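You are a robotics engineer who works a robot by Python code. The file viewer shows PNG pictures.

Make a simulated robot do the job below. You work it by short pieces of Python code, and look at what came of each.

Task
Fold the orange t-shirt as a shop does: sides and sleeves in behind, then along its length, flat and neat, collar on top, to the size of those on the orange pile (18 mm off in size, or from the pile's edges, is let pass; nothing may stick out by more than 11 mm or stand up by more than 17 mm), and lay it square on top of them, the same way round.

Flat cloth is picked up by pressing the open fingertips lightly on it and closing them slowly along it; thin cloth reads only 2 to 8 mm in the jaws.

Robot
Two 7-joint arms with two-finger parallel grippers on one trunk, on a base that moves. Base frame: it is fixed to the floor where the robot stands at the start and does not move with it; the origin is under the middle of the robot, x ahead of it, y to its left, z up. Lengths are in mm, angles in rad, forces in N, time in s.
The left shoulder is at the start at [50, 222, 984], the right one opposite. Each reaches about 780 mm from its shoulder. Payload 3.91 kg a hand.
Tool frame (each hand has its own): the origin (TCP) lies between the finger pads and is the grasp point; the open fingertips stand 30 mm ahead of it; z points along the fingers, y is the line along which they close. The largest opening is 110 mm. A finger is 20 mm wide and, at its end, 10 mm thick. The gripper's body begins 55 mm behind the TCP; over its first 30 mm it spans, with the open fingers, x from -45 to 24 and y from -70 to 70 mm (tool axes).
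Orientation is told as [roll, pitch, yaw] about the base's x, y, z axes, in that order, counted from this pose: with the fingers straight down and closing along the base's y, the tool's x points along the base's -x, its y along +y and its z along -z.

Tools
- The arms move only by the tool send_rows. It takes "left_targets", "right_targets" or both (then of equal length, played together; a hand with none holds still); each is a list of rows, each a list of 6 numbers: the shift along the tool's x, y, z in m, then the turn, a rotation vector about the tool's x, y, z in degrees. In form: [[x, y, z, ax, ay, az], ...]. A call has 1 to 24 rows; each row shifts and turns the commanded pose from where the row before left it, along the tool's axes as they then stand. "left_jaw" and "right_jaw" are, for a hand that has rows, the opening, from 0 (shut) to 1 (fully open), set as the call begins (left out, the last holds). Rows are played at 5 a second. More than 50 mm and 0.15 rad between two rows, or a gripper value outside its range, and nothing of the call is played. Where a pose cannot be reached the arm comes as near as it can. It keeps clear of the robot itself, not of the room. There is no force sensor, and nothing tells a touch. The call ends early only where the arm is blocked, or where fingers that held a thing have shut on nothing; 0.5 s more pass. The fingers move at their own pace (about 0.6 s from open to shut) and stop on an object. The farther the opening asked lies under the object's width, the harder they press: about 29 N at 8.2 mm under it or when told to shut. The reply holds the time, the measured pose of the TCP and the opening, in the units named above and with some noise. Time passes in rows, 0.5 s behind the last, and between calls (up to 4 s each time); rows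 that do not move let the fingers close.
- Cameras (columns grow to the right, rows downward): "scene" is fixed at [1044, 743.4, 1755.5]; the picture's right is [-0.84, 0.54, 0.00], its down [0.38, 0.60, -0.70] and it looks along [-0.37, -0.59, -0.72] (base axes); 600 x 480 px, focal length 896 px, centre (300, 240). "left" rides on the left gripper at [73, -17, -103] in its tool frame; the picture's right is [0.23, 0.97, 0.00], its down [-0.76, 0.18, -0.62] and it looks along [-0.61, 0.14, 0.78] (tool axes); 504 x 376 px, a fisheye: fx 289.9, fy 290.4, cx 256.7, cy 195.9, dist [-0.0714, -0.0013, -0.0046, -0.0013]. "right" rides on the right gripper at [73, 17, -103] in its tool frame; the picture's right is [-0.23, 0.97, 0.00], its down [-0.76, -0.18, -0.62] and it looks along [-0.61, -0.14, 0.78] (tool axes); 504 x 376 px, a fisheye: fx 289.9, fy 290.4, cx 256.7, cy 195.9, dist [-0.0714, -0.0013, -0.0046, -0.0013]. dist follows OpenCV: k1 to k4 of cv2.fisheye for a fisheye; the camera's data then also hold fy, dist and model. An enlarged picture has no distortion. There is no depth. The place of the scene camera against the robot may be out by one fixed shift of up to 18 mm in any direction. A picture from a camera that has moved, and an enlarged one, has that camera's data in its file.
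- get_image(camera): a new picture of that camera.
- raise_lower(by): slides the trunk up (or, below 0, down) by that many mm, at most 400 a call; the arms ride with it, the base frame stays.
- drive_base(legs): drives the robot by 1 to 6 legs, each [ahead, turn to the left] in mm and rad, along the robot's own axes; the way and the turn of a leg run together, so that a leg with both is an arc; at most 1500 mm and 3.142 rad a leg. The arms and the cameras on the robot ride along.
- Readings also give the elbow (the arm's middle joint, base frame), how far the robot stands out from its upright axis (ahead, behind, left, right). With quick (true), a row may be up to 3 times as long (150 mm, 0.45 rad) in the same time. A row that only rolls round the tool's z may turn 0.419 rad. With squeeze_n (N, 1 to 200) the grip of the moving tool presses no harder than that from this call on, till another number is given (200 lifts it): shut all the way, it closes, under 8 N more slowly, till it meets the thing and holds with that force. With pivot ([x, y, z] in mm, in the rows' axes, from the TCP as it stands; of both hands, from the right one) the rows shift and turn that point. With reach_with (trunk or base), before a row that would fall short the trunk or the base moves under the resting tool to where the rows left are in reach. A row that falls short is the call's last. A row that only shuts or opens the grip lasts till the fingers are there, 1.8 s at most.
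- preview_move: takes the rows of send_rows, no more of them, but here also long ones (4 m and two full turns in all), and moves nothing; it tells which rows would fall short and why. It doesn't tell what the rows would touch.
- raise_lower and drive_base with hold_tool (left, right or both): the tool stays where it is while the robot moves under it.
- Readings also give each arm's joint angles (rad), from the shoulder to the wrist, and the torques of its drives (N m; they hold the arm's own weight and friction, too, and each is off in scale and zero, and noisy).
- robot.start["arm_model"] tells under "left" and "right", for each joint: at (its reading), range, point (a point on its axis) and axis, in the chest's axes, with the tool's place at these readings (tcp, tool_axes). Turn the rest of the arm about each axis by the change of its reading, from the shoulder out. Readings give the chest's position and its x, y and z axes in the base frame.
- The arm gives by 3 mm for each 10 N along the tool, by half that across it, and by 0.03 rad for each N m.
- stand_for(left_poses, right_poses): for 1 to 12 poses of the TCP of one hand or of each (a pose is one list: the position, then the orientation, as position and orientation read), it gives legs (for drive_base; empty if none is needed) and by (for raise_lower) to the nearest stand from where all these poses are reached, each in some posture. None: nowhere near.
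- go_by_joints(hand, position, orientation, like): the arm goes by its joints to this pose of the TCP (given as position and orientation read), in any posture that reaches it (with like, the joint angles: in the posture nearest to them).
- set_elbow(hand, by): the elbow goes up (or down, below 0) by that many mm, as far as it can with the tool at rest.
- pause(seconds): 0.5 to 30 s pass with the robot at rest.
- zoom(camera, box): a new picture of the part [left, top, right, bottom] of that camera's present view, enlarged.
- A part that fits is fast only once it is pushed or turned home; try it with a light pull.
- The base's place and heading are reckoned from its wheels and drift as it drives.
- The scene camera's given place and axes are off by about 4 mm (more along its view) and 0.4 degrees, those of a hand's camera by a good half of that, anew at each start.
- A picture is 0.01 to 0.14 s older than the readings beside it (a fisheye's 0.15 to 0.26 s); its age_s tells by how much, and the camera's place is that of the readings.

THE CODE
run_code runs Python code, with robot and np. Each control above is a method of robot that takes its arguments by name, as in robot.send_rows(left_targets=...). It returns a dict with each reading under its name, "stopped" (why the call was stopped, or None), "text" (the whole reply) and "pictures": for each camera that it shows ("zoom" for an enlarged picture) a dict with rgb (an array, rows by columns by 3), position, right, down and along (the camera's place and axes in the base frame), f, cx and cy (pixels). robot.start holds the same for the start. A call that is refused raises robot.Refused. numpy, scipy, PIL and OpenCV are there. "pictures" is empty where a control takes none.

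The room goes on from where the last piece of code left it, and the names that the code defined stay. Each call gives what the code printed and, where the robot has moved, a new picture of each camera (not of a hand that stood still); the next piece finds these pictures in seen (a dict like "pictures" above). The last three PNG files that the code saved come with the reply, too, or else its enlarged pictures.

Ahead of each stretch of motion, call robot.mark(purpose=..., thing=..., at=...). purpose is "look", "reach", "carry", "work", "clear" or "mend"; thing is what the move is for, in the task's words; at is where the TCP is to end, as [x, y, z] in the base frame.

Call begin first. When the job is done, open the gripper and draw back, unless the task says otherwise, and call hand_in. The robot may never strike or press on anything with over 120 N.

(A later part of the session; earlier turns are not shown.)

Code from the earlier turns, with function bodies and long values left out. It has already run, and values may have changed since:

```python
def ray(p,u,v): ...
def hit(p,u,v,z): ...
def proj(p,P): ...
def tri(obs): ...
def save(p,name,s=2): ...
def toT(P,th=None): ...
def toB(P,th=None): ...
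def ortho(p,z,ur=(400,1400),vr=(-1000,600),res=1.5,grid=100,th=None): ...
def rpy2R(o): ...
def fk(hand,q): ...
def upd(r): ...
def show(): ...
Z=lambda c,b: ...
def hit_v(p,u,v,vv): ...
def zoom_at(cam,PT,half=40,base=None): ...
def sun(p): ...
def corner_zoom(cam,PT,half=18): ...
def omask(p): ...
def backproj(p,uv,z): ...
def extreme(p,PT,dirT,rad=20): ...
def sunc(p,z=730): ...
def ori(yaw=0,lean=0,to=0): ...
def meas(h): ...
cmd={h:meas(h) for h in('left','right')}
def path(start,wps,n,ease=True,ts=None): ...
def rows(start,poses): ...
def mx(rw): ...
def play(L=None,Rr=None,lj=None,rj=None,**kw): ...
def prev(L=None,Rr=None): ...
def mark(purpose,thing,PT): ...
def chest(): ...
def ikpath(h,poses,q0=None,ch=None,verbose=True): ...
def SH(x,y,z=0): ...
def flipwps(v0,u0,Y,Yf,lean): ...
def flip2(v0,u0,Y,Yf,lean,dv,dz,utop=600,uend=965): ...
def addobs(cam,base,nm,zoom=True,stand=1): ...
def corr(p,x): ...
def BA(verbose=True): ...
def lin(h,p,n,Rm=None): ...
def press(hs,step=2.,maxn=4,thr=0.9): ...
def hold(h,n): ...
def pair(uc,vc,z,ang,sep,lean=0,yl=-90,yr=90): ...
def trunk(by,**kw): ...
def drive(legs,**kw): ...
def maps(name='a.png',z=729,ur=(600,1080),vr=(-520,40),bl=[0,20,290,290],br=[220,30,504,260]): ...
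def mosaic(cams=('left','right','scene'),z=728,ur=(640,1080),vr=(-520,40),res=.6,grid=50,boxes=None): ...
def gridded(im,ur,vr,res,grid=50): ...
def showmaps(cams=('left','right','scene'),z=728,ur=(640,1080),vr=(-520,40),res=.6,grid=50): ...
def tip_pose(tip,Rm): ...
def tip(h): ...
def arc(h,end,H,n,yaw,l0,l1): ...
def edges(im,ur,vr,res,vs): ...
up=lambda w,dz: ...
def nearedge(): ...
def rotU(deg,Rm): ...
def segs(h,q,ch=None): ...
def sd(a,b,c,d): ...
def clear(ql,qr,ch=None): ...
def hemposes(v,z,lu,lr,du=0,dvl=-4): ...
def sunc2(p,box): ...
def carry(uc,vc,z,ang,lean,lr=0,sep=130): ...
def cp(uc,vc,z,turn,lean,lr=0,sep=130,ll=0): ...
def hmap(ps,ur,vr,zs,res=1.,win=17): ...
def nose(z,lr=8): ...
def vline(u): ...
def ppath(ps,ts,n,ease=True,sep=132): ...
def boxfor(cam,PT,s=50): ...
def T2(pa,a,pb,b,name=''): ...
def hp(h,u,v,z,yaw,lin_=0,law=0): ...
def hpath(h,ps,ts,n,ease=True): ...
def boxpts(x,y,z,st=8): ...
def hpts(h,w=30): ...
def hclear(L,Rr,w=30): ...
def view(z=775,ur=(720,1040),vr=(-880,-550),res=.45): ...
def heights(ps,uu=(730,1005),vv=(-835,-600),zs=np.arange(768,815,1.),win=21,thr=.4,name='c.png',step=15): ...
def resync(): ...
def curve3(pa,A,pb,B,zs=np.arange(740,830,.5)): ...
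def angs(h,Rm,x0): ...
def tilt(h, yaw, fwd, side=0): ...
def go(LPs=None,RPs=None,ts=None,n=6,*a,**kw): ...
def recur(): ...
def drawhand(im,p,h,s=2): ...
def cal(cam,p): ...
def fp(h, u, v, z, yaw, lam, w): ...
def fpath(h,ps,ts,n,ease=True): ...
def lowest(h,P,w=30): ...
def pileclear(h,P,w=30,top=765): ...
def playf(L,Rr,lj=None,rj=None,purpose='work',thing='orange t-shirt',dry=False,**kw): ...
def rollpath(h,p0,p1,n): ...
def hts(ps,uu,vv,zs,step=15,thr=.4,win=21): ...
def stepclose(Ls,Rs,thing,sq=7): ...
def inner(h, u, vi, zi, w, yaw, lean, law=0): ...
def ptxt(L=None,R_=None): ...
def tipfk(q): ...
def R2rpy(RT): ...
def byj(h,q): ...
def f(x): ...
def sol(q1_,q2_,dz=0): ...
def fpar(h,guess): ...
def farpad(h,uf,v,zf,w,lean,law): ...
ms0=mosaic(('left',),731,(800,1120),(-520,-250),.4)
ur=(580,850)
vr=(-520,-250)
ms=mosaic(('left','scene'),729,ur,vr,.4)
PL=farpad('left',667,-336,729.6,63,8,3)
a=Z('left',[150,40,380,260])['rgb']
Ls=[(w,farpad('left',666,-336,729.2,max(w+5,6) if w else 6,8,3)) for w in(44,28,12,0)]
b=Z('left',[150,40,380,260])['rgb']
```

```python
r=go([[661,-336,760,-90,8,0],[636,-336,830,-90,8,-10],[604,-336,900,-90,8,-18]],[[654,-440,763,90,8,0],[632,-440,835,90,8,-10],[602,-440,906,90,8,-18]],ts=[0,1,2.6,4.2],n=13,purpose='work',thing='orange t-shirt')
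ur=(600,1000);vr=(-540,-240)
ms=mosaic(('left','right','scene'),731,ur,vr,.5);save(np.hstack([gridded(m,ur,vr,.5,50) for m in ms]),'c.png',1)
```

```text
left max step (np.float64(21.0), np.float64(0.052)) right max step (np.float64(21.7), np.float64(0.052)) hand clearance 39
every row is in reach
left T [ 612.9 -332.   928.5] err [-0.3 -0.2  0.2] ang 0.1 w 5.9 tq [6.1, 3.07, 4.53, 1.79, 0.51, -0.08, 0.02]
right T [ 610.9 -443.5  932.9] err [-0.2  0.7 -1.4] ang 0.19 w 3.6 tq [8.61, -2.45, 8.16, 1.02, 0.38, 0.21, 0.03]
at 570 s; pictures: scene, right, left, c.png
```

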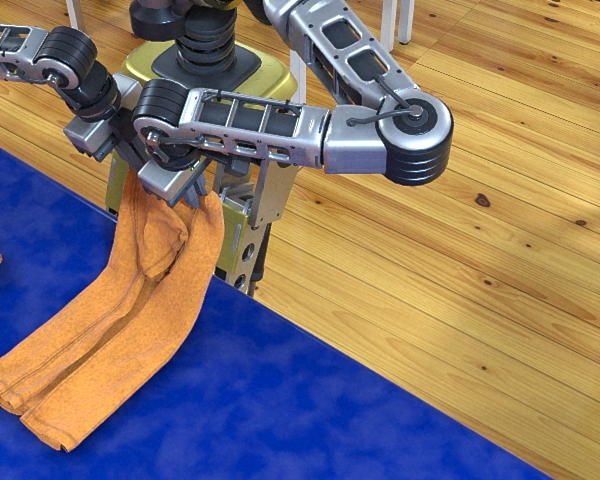

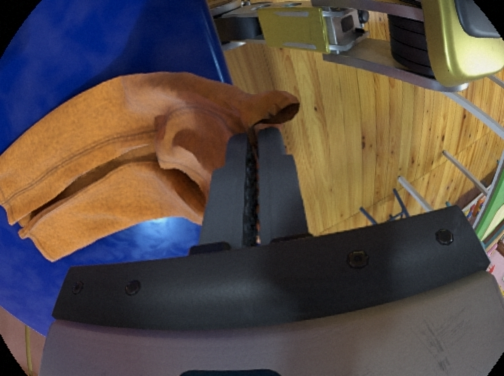

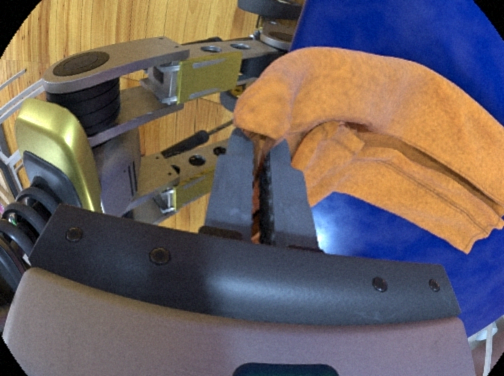

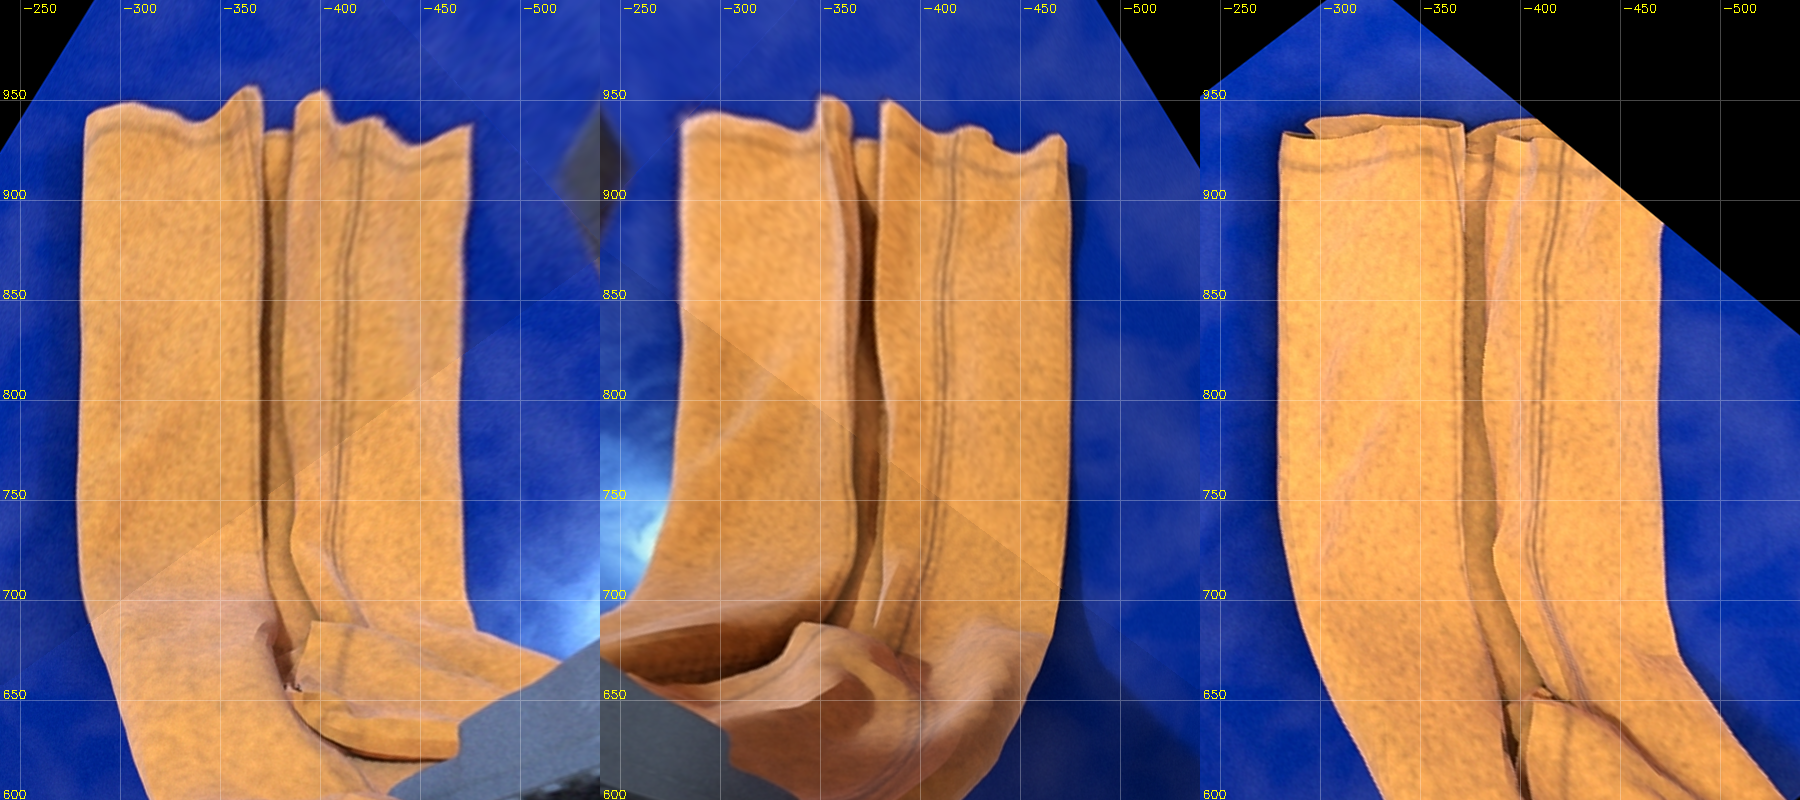

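```python
r=go([[598,-335,925,-90,8,-18]],[[596,-439,931,90,8,-18]],n=4,purpose='work',thing='orange t-shirt')
r=go([[640,-332,927,-90,8,-10],[705,-329,922,-90,8,-2]],[[640,-436,932,90,8,-10],[705,-433,927,90,8,-2]],n=9,purpose='work',thing='orange t-shirt')
ur=(600,1000);vr=(-540,-240)
ms=mosaic(('left','right','scene'),731,ur,vr,.5);save(np.hstack([gridded(m,ur,vr,.5,50) for m in ms]),'c.png',1)
save(Z('scene',[0,170,260,460])['rgb'],'a.png',1.7)
```

```text
left max step (np.float64(8.0), np.float64(0.0)) right max step (np.float64(8.0), np.float64(0.0)) hand clearance 39
every row is in reach
left T [ 607.1 -331.1  953.4] err [-0.1 -0.3  0.1] ang 0.2 w 5.9 tq [6.12, 2.86, 4.24, 1.05, 0.41, 0.0, -0.09]
right T [ 604.2 -442.3  958.1] err [-0.9  0.9 -1.2] ang 0.21 w 3.6 tq [9.31, -1.81, 8.3, 0.41, 0.52, 0.17, -0.06]
left max step (np.float64(15.9), np.float64(0.042)) right max step (np.float64(16.1), np.float64(0.042)) hand clearance 39
every row is in reach
left T [ 705.8 -324.9  952.5] err [-0.3 -0.1  0.8] ang 0.33 w 5.9 tq [8.44, 1.76, 5.43, 0.93, 0.22, -0.05, 0.07]
right T [ 705.1 -436.8  955.7] err [-0.9  0.4 -1. ] ang 0.29 w 3.6 tq [10.26, -1.56, 8.36, 0.6, -0.05, 0.05, 0.05]
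at 575 s; pictures: scene, right, left, c.png, a.png
```

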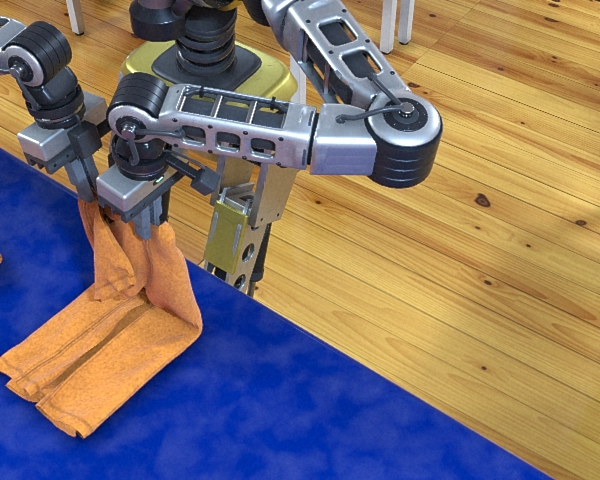

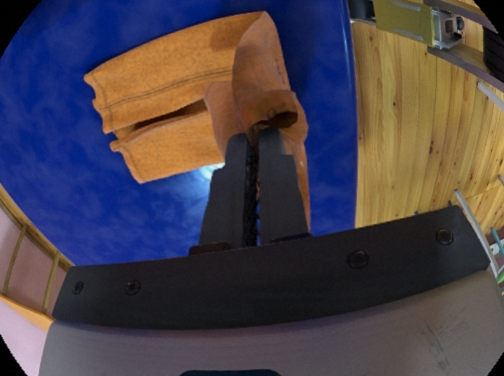

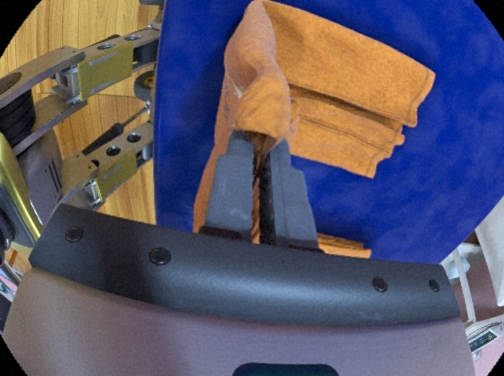

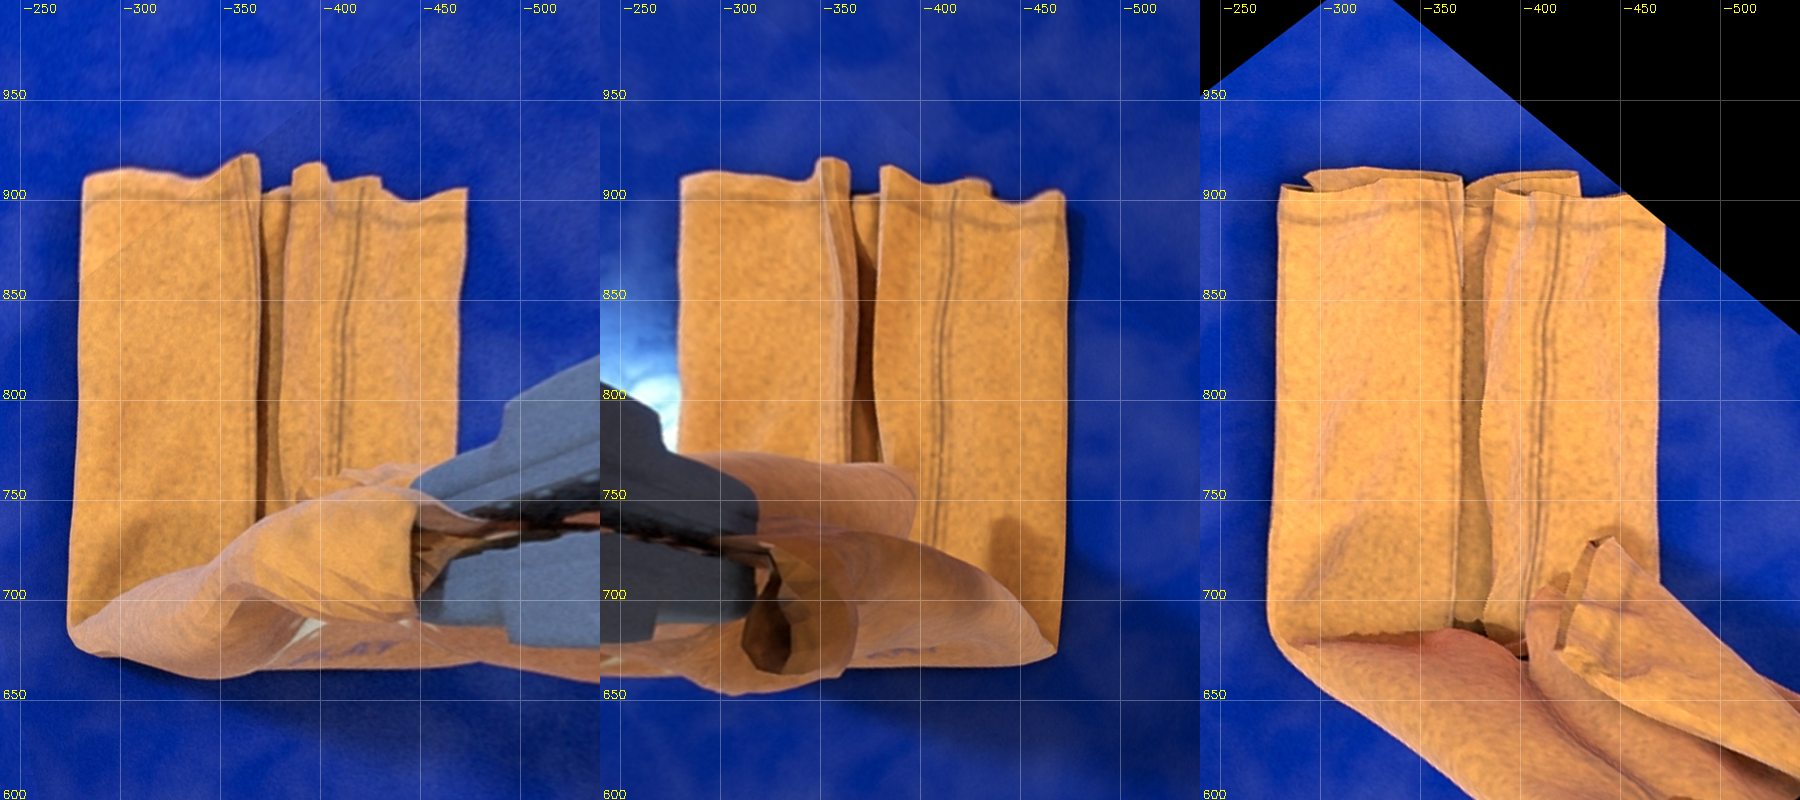

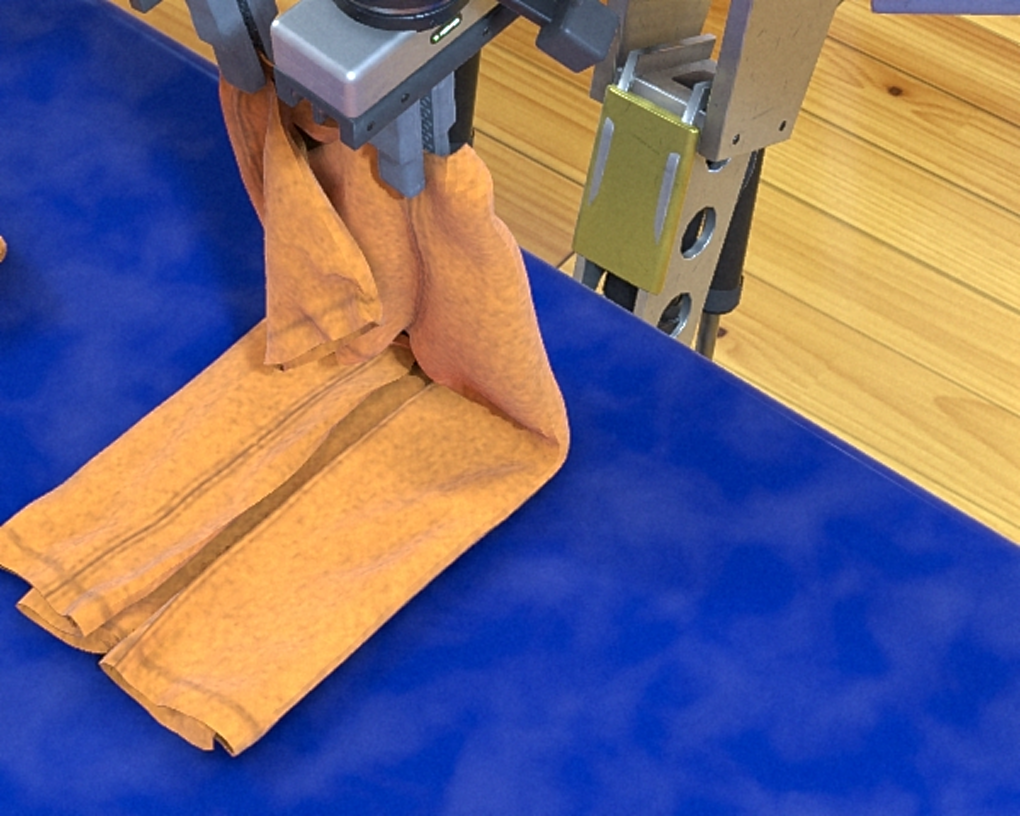

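```python
r=go([[748,-328,884,-90,8,-2],[798,-328,832,-90,8,-2],[843,-328,783,-90,8,-2],[866,-328,752,-90,8,-2]],
     [[751,-432,888,90,8,-2],[802,-432,835,90,8,-2],[847,-432,785,90,8,-2],[871,-432,753,90,8,-2]],ts=[0,1,2.1,3.2,4],n=16,purpose='work',thing='orange t-shirt')
ur=(640,980);vr=(-520,-240)
ms=mosaic(('left','right','scene'),742,ur,vr,.48);save(np.hstack([gridded(m,ur,vr,.48,50) for m in ms]),'c.png',1)
save(Z('scene',[0,250,240,460])['rgb'],'a.png',1.7)
```

```text
left max step (np.float64(22.2), np.float64(0.0)) right max step (np.float64(22.5), np.float64(0.0)) hand clearance 39
every row is in reach
left T [ 867.  -323.2  782. ] err [-0.   0.6  0.3] ang 0.28 w 5.9 tq [12.6, 2.03, 5.53, 2.44, 0.03, 0.07, 0.06]
right T [ 871.  -435.7  782.5] err [-1.   0.5 -0.2] ang 0.25 w 4.0 tq [12.36, -3.04, 5.12, 0.85, -0.05, 0.11, -0.05]
at 578 s; pictures: scene, right, left, c.png, a.png
```

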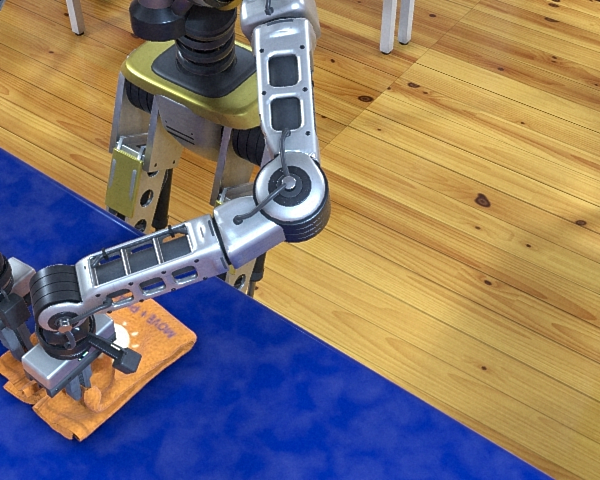

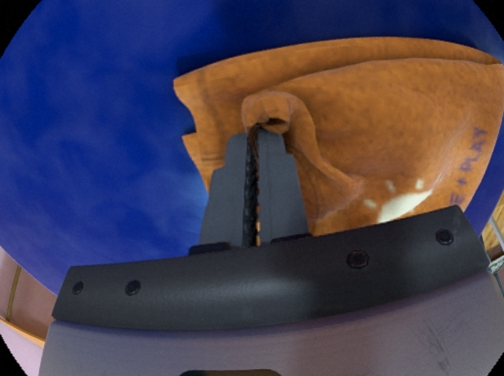

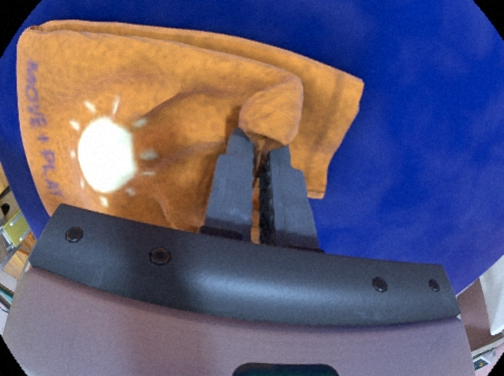

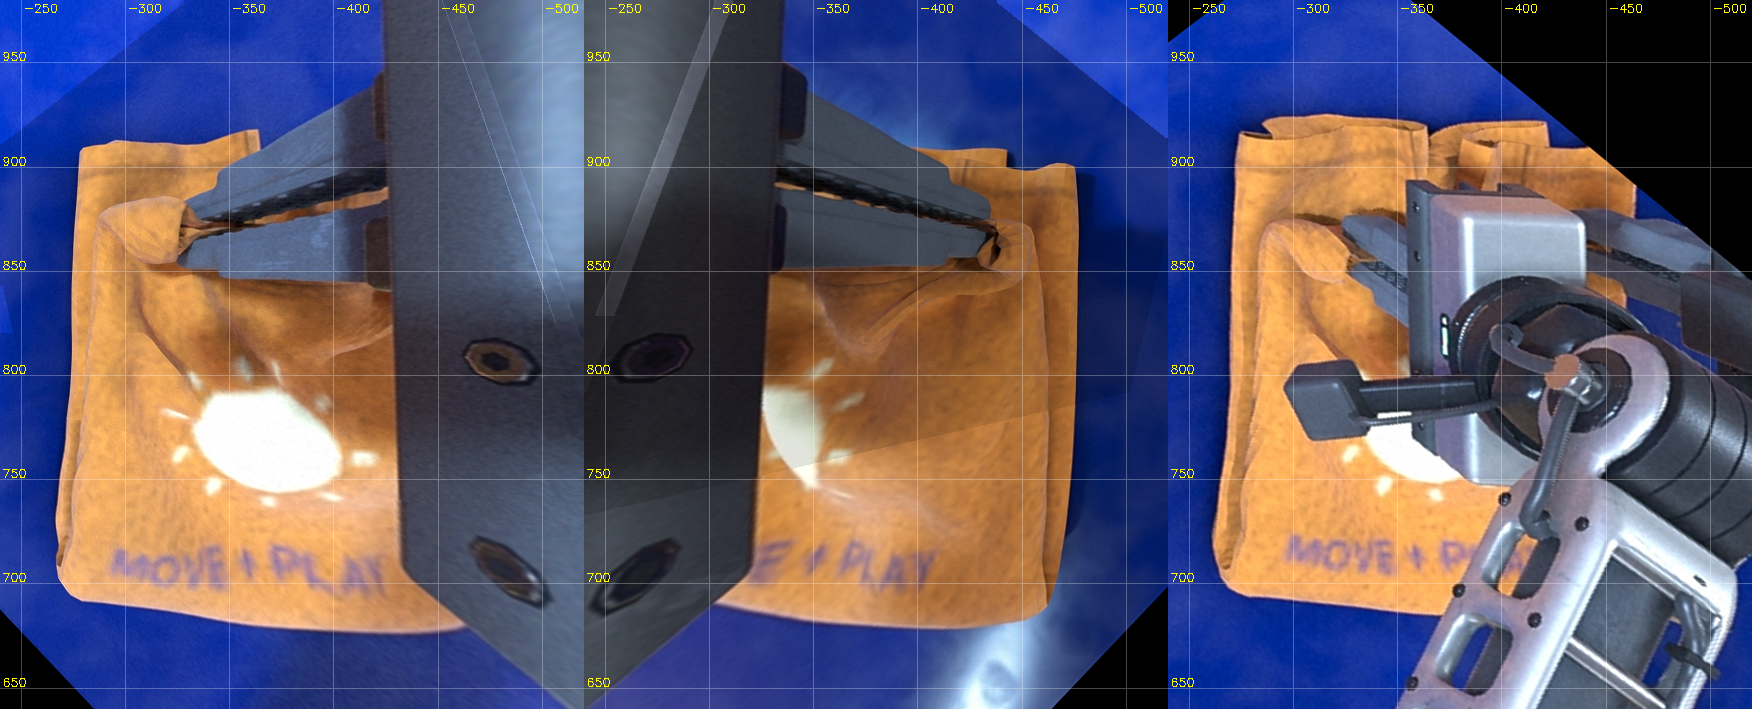

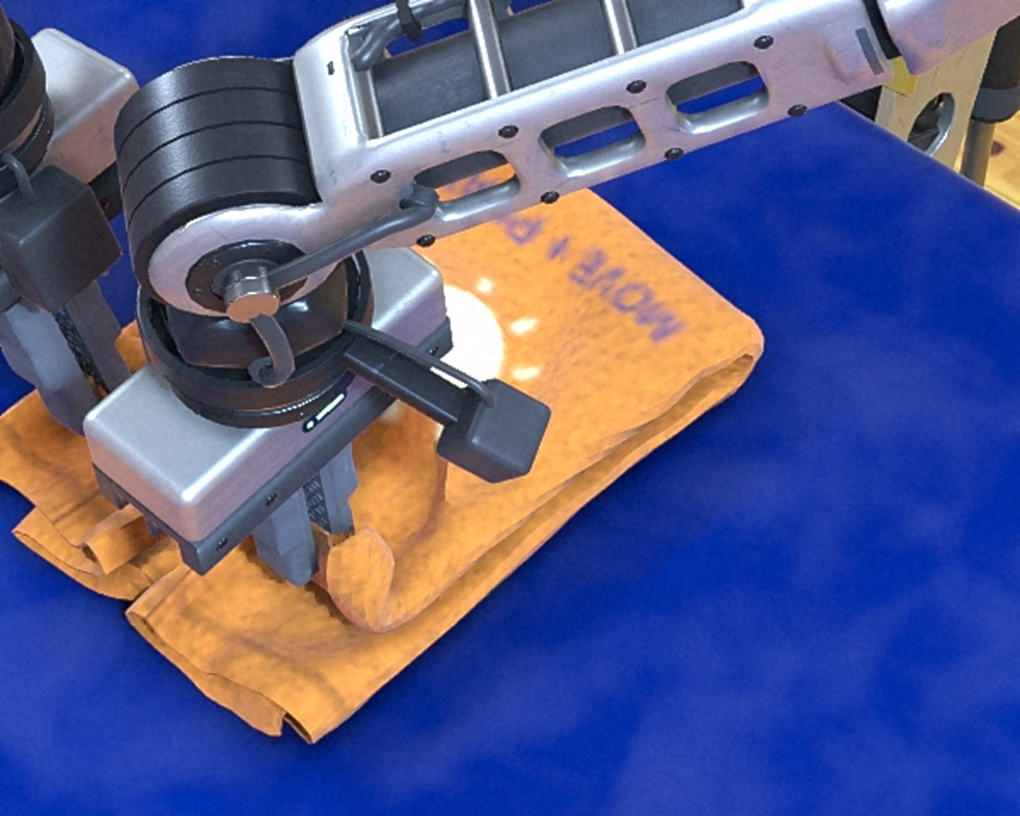

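```python
def nearpad(h,un,v,zn,w,lean,law):
    a=np.radians(law);return [float(un+w/2*np.cos(a)),v,float(zn+w/2*np.sin(a)),-90 if h=='left' else 90,lean,law]
r=go([nearpad('left',866,-327,747,30,8,6)],[nearpad('right',871,-433,748,30,8,6)],n=4,lj=30,rj=30,purpose='work',thing='collar of the orange t-shirt')
a=Z('left',[130,30,400,260])['rgb'];b=Z('right',[110,30,380,260])['rgb'];save(np.hstack([a,b]),'b.png',1.4)
save(Z('scene',[0,300,160,450])['rgb'],'a.png',1.4)
```

```text
left max step (np.float64(3.6), np.float64(0.044)) right max step (np.float64(3.6), np.float64(0.044)) hand clearance 39
every row is in reach
left T [ 877.5 -322.4  778.4] err [-0.3  0.4  0.3] ang 0.26 w 30.0 tq [11.63, 2.94, 6.02, 2.69, 0.1, 0.23, 0.02]
right T [ 882.8 -437.   778.6] err [-0.   0.2 -0.5] ang 0.07 w 29.7 tq [12.03, -3.36, 5.71, 0.54, 0.08, 0.0, -0.04]
at 580 s; pictures: scene, right, left, b.png, a.png
```

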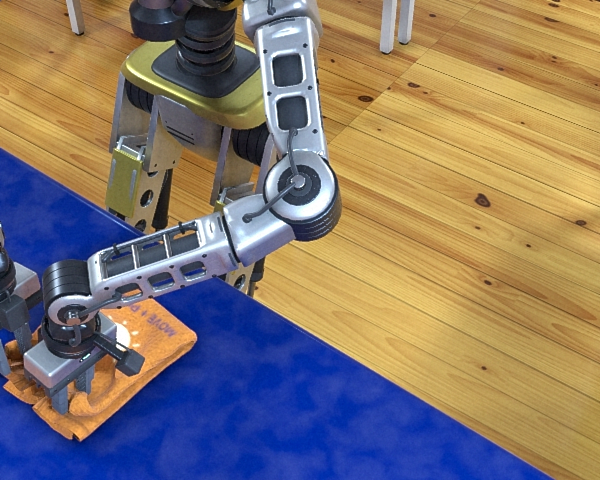

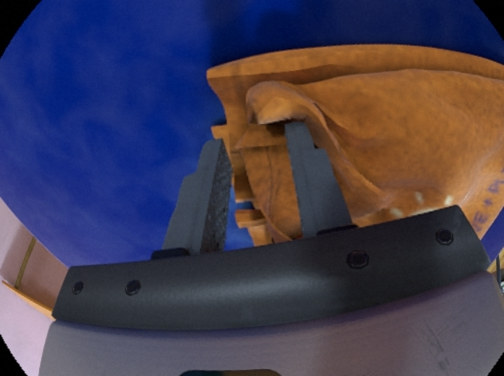

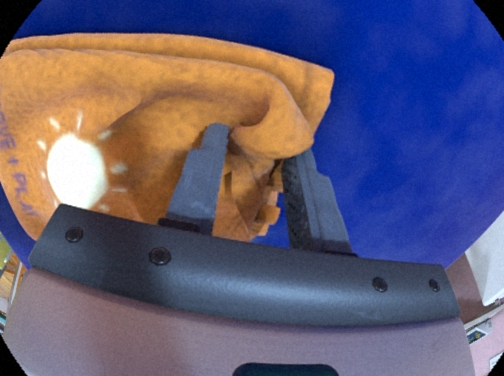

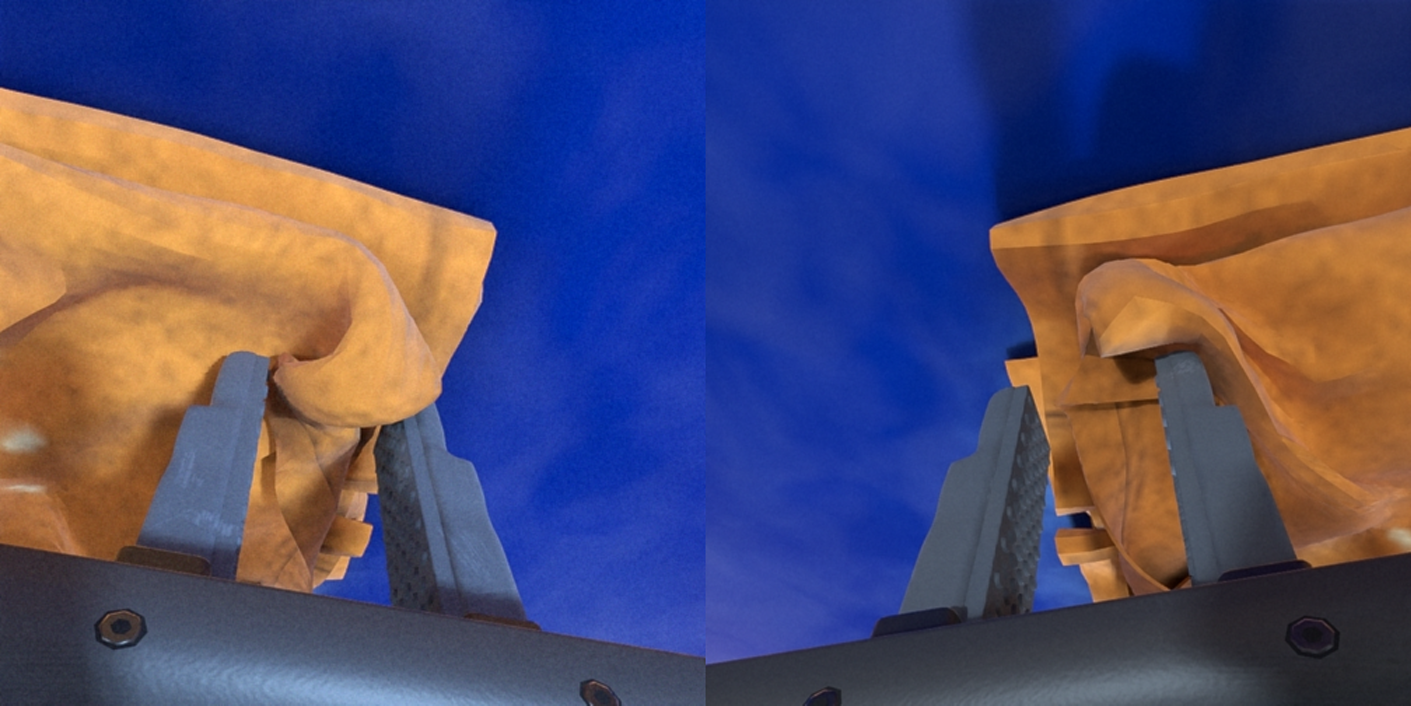

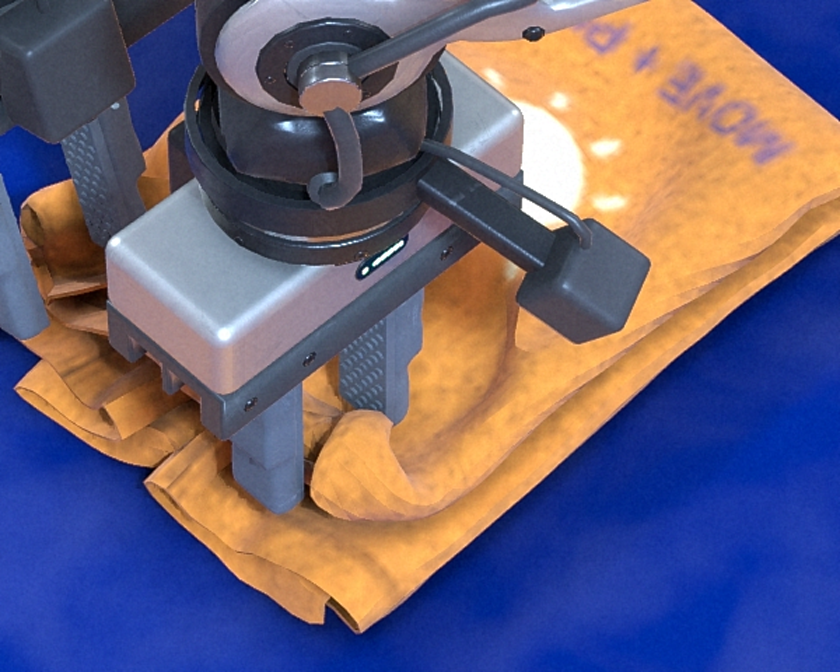

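```python
Lp=[nearpad('left',872,-326,744.5,30,8,8),nearpad('left',900,-321,743,30,8,12),nearpad('left',926,-317,741,30,8,15),nearpad('left',938,-315,752,30,8,17),nearpad('left',925,-308,800,30,8,15)]
Rp=[nearpad('right',877,-435,744.5,30,8,8),nearpad('right',904,-441,743,30,8,13),nearpad('right',930,-446,741.5,30,8,18),nearpad('right',941,-448,752,30,8,19),nearpad('right',925,-455,800,30,8,17)]
r=go(Lp,Rp,ts=[0,1,3,5,6,8],n=16,purpose='work',thing='collar of the orange t-shirt',ease=False)
ur=(650,980);vr=(-520,-240)
ms=mosaic(('left','right','scene'),742,ur,vr,.48);save(np.hstack([gridded(m,ur,vr,.48,50) for m in ms]),'c.png',1)
a=Z('left',[0,0,330,260])['rgb'];b=Z('right',[174,0,504,260])['rgb'];save(np.hstack([a,b]),'b.png',1.6)
```

```text
left max step (np.float64(16.7), np.float64(0.021)) right max step (np.float64(17.3), np.float64(0.025)) hand clearance 42
every row is in reach
left T [ 931.1 -303.6  832.8] err [-0.7  0.2  0.2] ang 0.15 w 30.0 tq [13.27, 2.05, 5.67, 1.84, -0.08, 0.13, 0.04]
right T [ 930.  -459.4  832.5] err [-0.7 -0.3 -0.3] ang 0.1 w 29.7 tq [12.88, -2.02, 6.78, 0.29, -0.28, 0.21, -0.05]
at 583 s; pictures: scene, right, left, c.png, b.png
```

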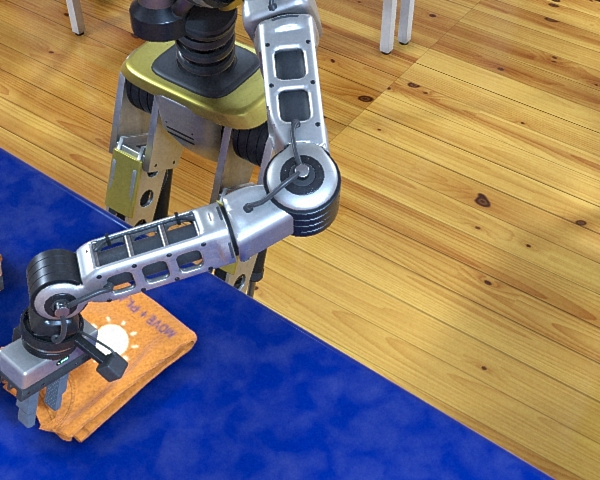

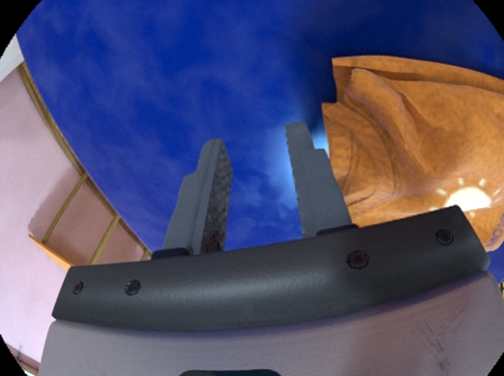

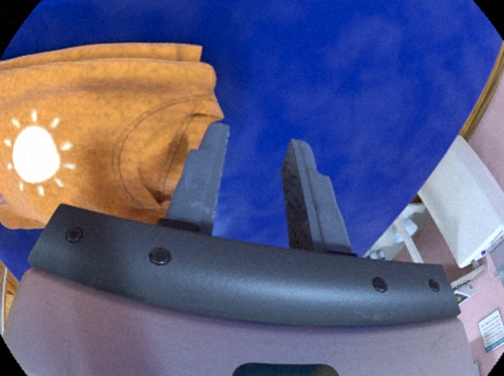

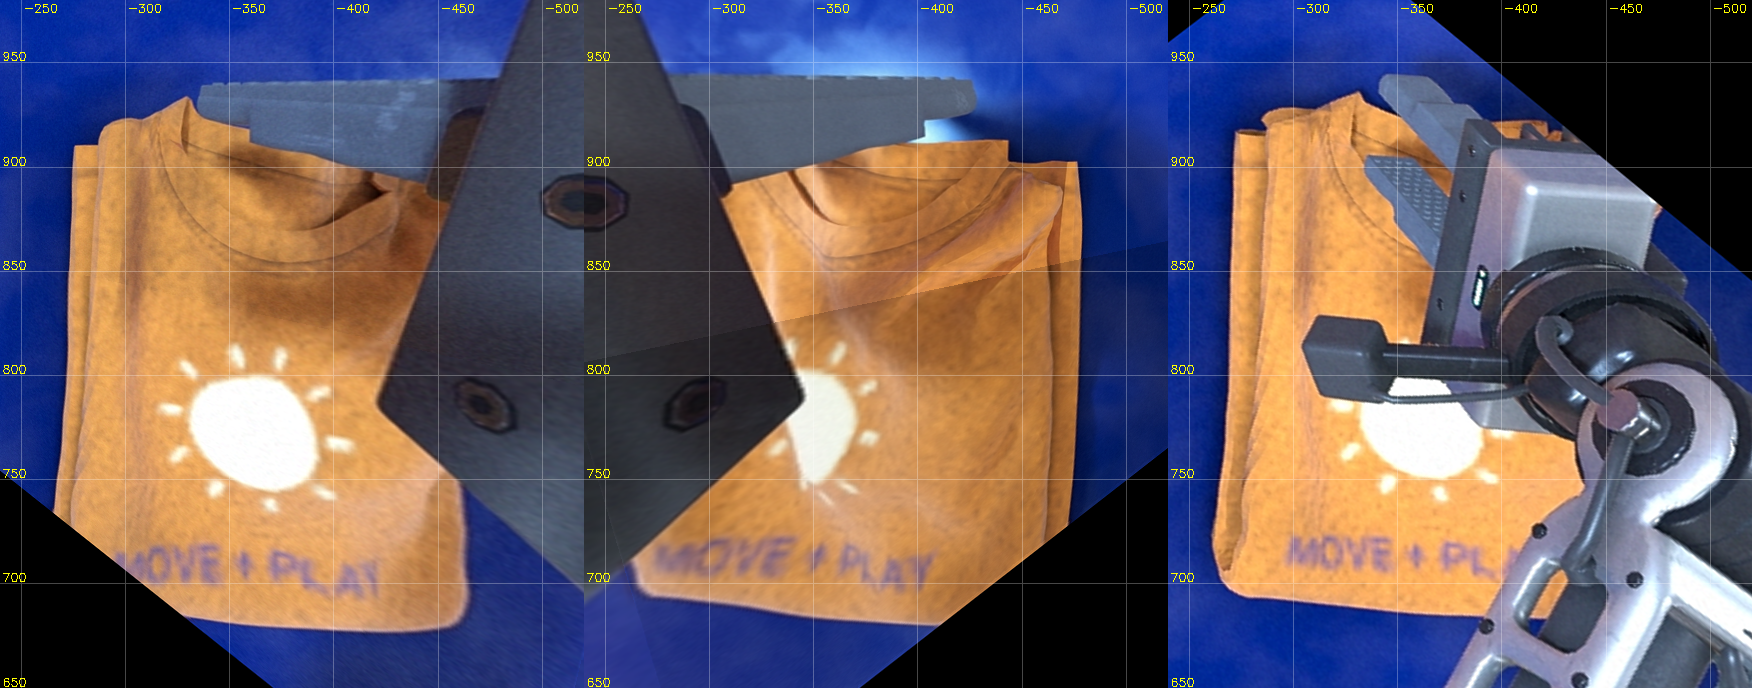

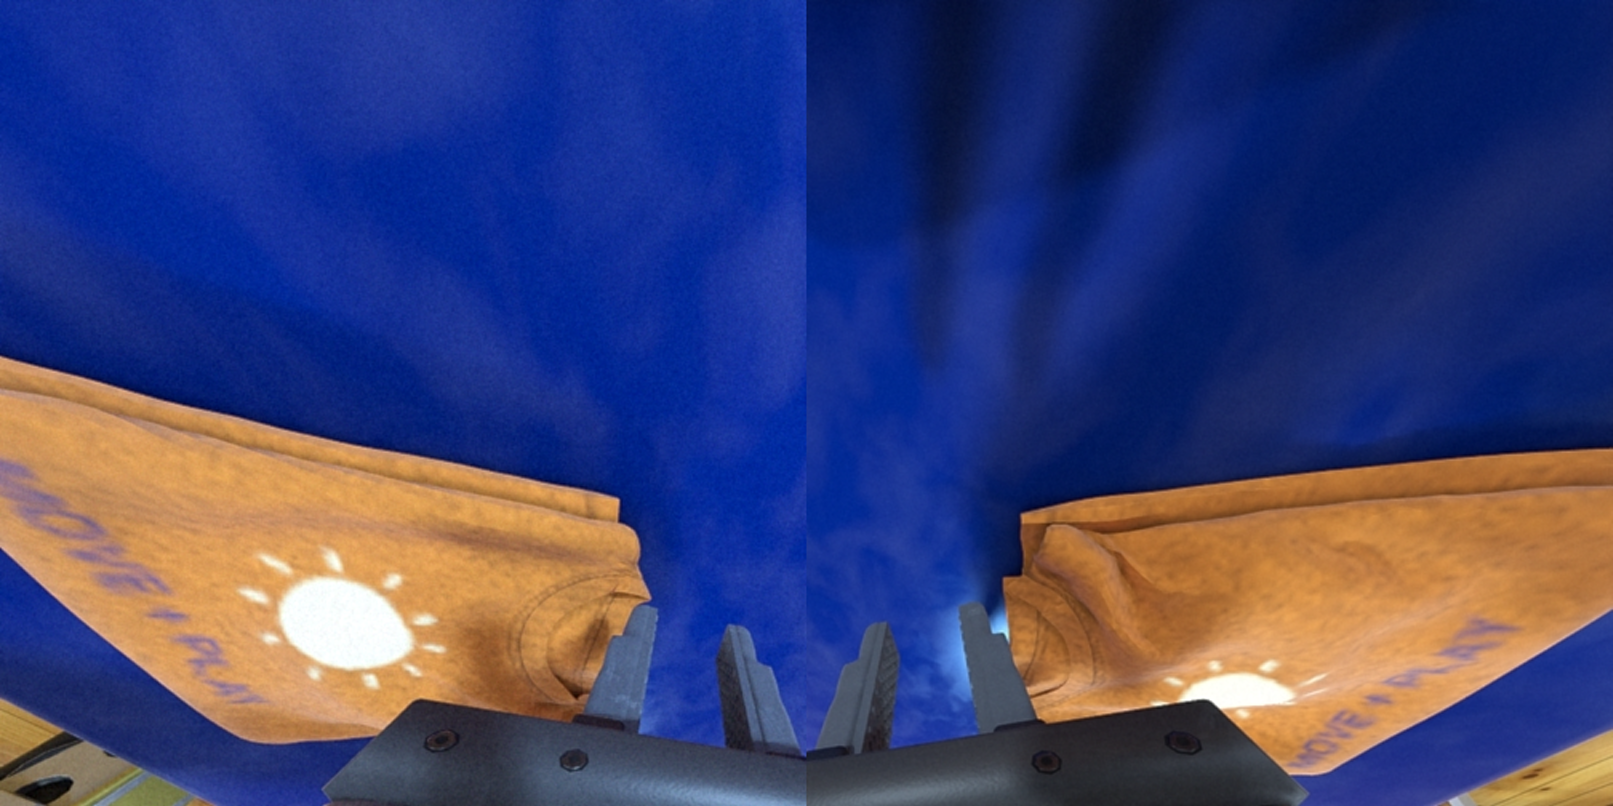

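```python
pl=cal('left',Z('left',[0,20,240,260]));pr=cal('right',Z('right',[280,20,504,244]));ps=cal('scene',Z('scene',[20,280,220,460]))
print('left-right');hm,cs=hts([pl,pr],(680,930),(-480,-265),np.arange(724,785,1.),step=14,win=19)
print('scene-right');hm,cs=hts([ps,pr],(680,930),(-480,-265),np.arange(724,785,1.),step=14,win=19)
b=Z('right',[300,40,440,180])['rgb'];save(np.rot90(b,-1),'b.png',1.7)
save(ps['rgb'],'a.png',1.6)
```

```text
left-right
     -275  -289  -303  -317  -331  -345  -359  -373  -387  -401  -415  -429  -443  -457  -471
920     0     0     0   778     0     0     0   741     0   739   768   771     0     0   739
906   766   773   744   757     0   766   740   741   769     0     0   771   746     0   766
892   764   778     0     0   729   740     0   740   740     0     0   728     0   769   769
878   763   754   730     0   728   751   742   745     0   747   748   727     0     0     0
864   761   774     0     0     0     0   743     0     0     0   724     0   741   735   725
850   758   772   772   780     0     0     0     0   768     0     0     0     0     0     0
836   757   771   771   733     0     0   745   753     0   732     0   743   727     0     0
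822   755     0   730   729     0     0   749   749   751   771     0   781   726   726     0
808   753   768   726     0     0   736   737   749   751     0     0     0     0   724     0
794   751   766     0   774   735     0     0   750   766   766     0     0     0     0     0
780   749   766     0     0     0   735     0     0   782   726   746     0     0     0   774
766   747     0     0   744   744   739     0   757     0     0     0     0     0     0     0
752     0     0     0     0   740     0     0     0     0   724     0     0     0     0     0
738     0     0     0     0     0     0     0   748     0   757     0   771     0   743   735
724     0     0     0   760   734   761   745     0   744   751   750     0     0   725   725
710   753   761   758   775   748   736   727     0     0   751   758   763     0   755   725
696     0   756   764   773   741   736   738   765   734   747     0   764   762   755     0
682     0     0   745   748   777   784   753   753   754   745   745   755     0     0     0
scene-right
     -275  -289  -303  -317  -331  -345  -359  -373  -387  -401  -415  -429  -443  -457  -471
920   771   783     0     0     0     0   744     0     0     0   724     0   724     0     0
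906   769   778   744   760     0   772   773     0     0     0   781     0     0     0     0
892     0   777     0     0   729   730   780     0     0     0   782     0     0     0     0
878   746     0     0     0   740   742   731   778     0     0     0     0     0     0     0
864   763     0     0     0   740     0     0     0     0     0     0     0     0   748   735
850   762   771   737     0     0     0     0     0     0   749   724   724     0   747   734
836   760     0   734   783   734   747     0   740   783   750   724     0   729     0     0
822   759     0   747     0   748   774     0     0   784     0     0     0   762     0     0
808   757     0     0     0   747     0     0     0     0     0   735     0     0     0     0
794   755   765     0   727     0     0   726   738     0     0     0     0     0   775     0
780   735     0   731     0     0     0   749     0     0     0     0   756     0     0   777
766   751   751     0   744   744   740   747   757   757     0     0     0     0     0     0
752     0     0     0     0   740     0   784   756   757     0     0     0     0     0     0
738   746     0     0   747   740     0   749   750   771     0     0     0   768   767   769
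724     0   756   751     0   739   745   746   746     0   745     0   768   766   766   768
710     0     0   749   744   749   747   746   749     0     0   747   766   766   766   756
696     0   742   743   743   744   745   745   746   746     0   766   773   763   752   740
682   741   742   743   743   744   745   745   746   765   765   764   759   748     0     0
at 583 s; pictures: b.png, a.png
```

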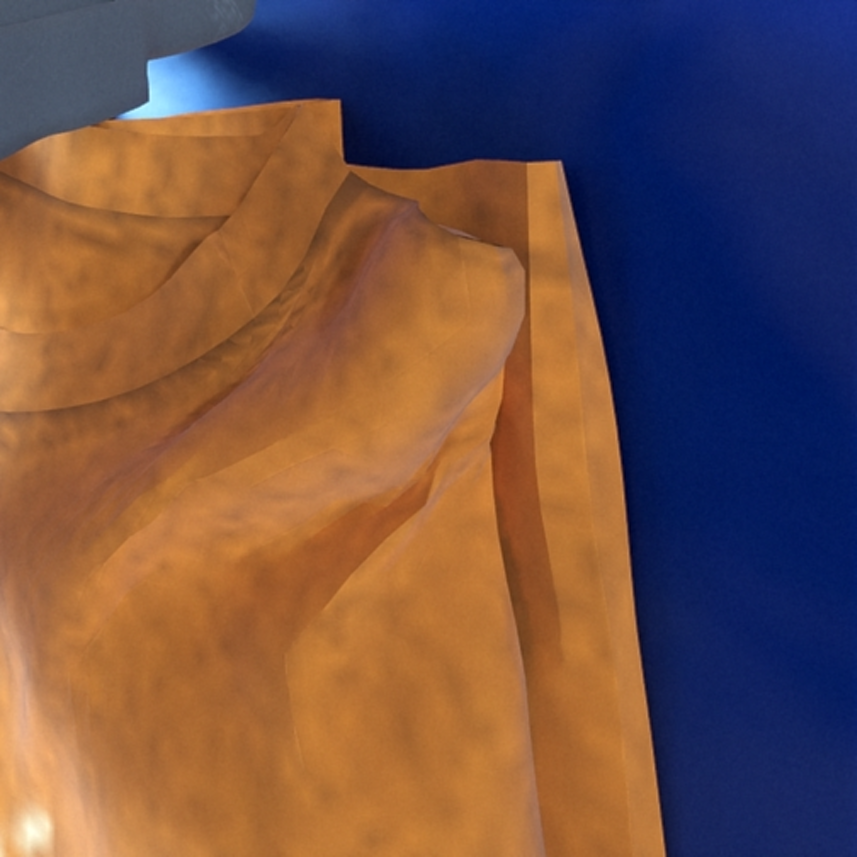

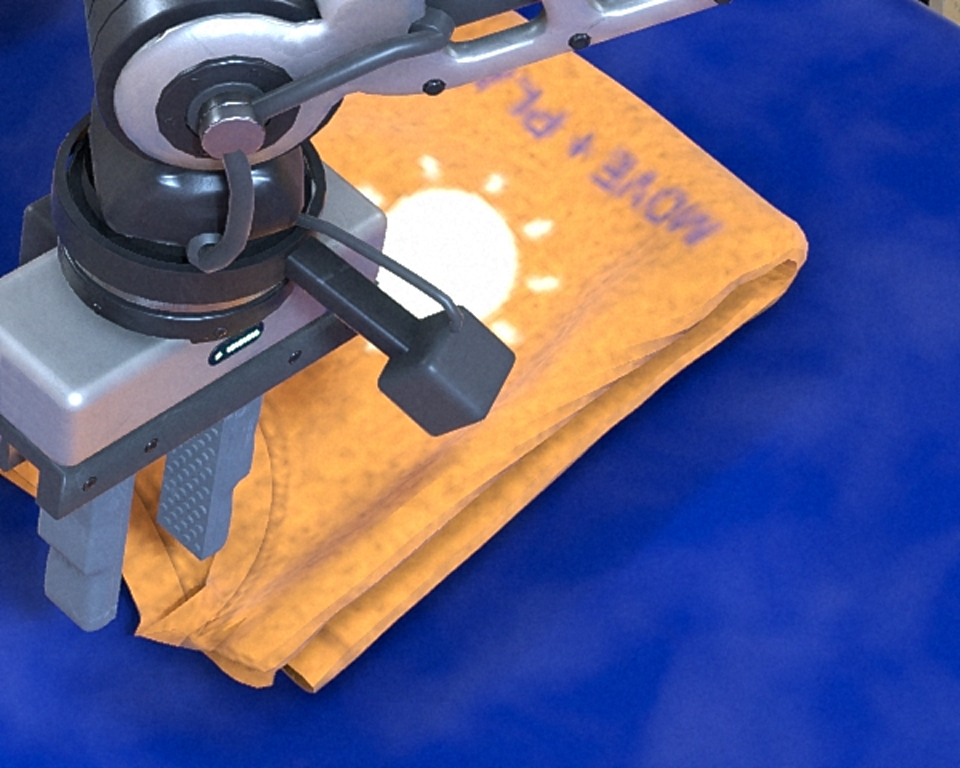

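```python
plA=cal('left',Z('left',[0,10,260,270]));prA=cal('right',Z('right',[250,10,504,264]))
r=go([[880,-305,812,-90,6,-6]],[[876,-447,812,90,6,-6]],n=6,lj=60,rj=60,purpose='reach',thing='collar end of the folded orange t-shirt')
plB=cal('left',Z('left',[0,0,300,300]));prB=cal('right',Z('right',[204,0,504,300]))
print(np.round([toT(p['position']) for p in(plA,plB,prA,prB)]))
ur=(650,980);vr=(-520,-240)
ms=mosaic(('left','right','scene'),742,ur,vr,.48);save(np.hstack([gridded(m,ur,vr,.48,50) for m in ms]),'c.png',1)
```

```text
left max step (np.float64(10.8), np.float64(0.08)) right max step (np.float64(11.5), np.float64(0.087)) hand clearance 70
every row is in reach
left T [ 882.6 -301.2  843. ] err [-0.5  0.7  1.3] ang 0.26 w 60.1 tq [13.36, 1.88, 6.17, 1.95, 0.2, -0.01, -0.03]
right T [ 877.9 -449.5  841.1] err [-1.2  0.7 -0.6] ang 0.2 w 59.7 tq [12.55, -2.94, 6.09, 0.78, 0.2, -0.09, -0.05]
[[ 891. -219.  916.]
 [ 875. -220.  938.]
 [ 890. -541.  911.]
 [ 872. -528.  932.]]
at 585 s; pictures: scene, right, left, c.png
```

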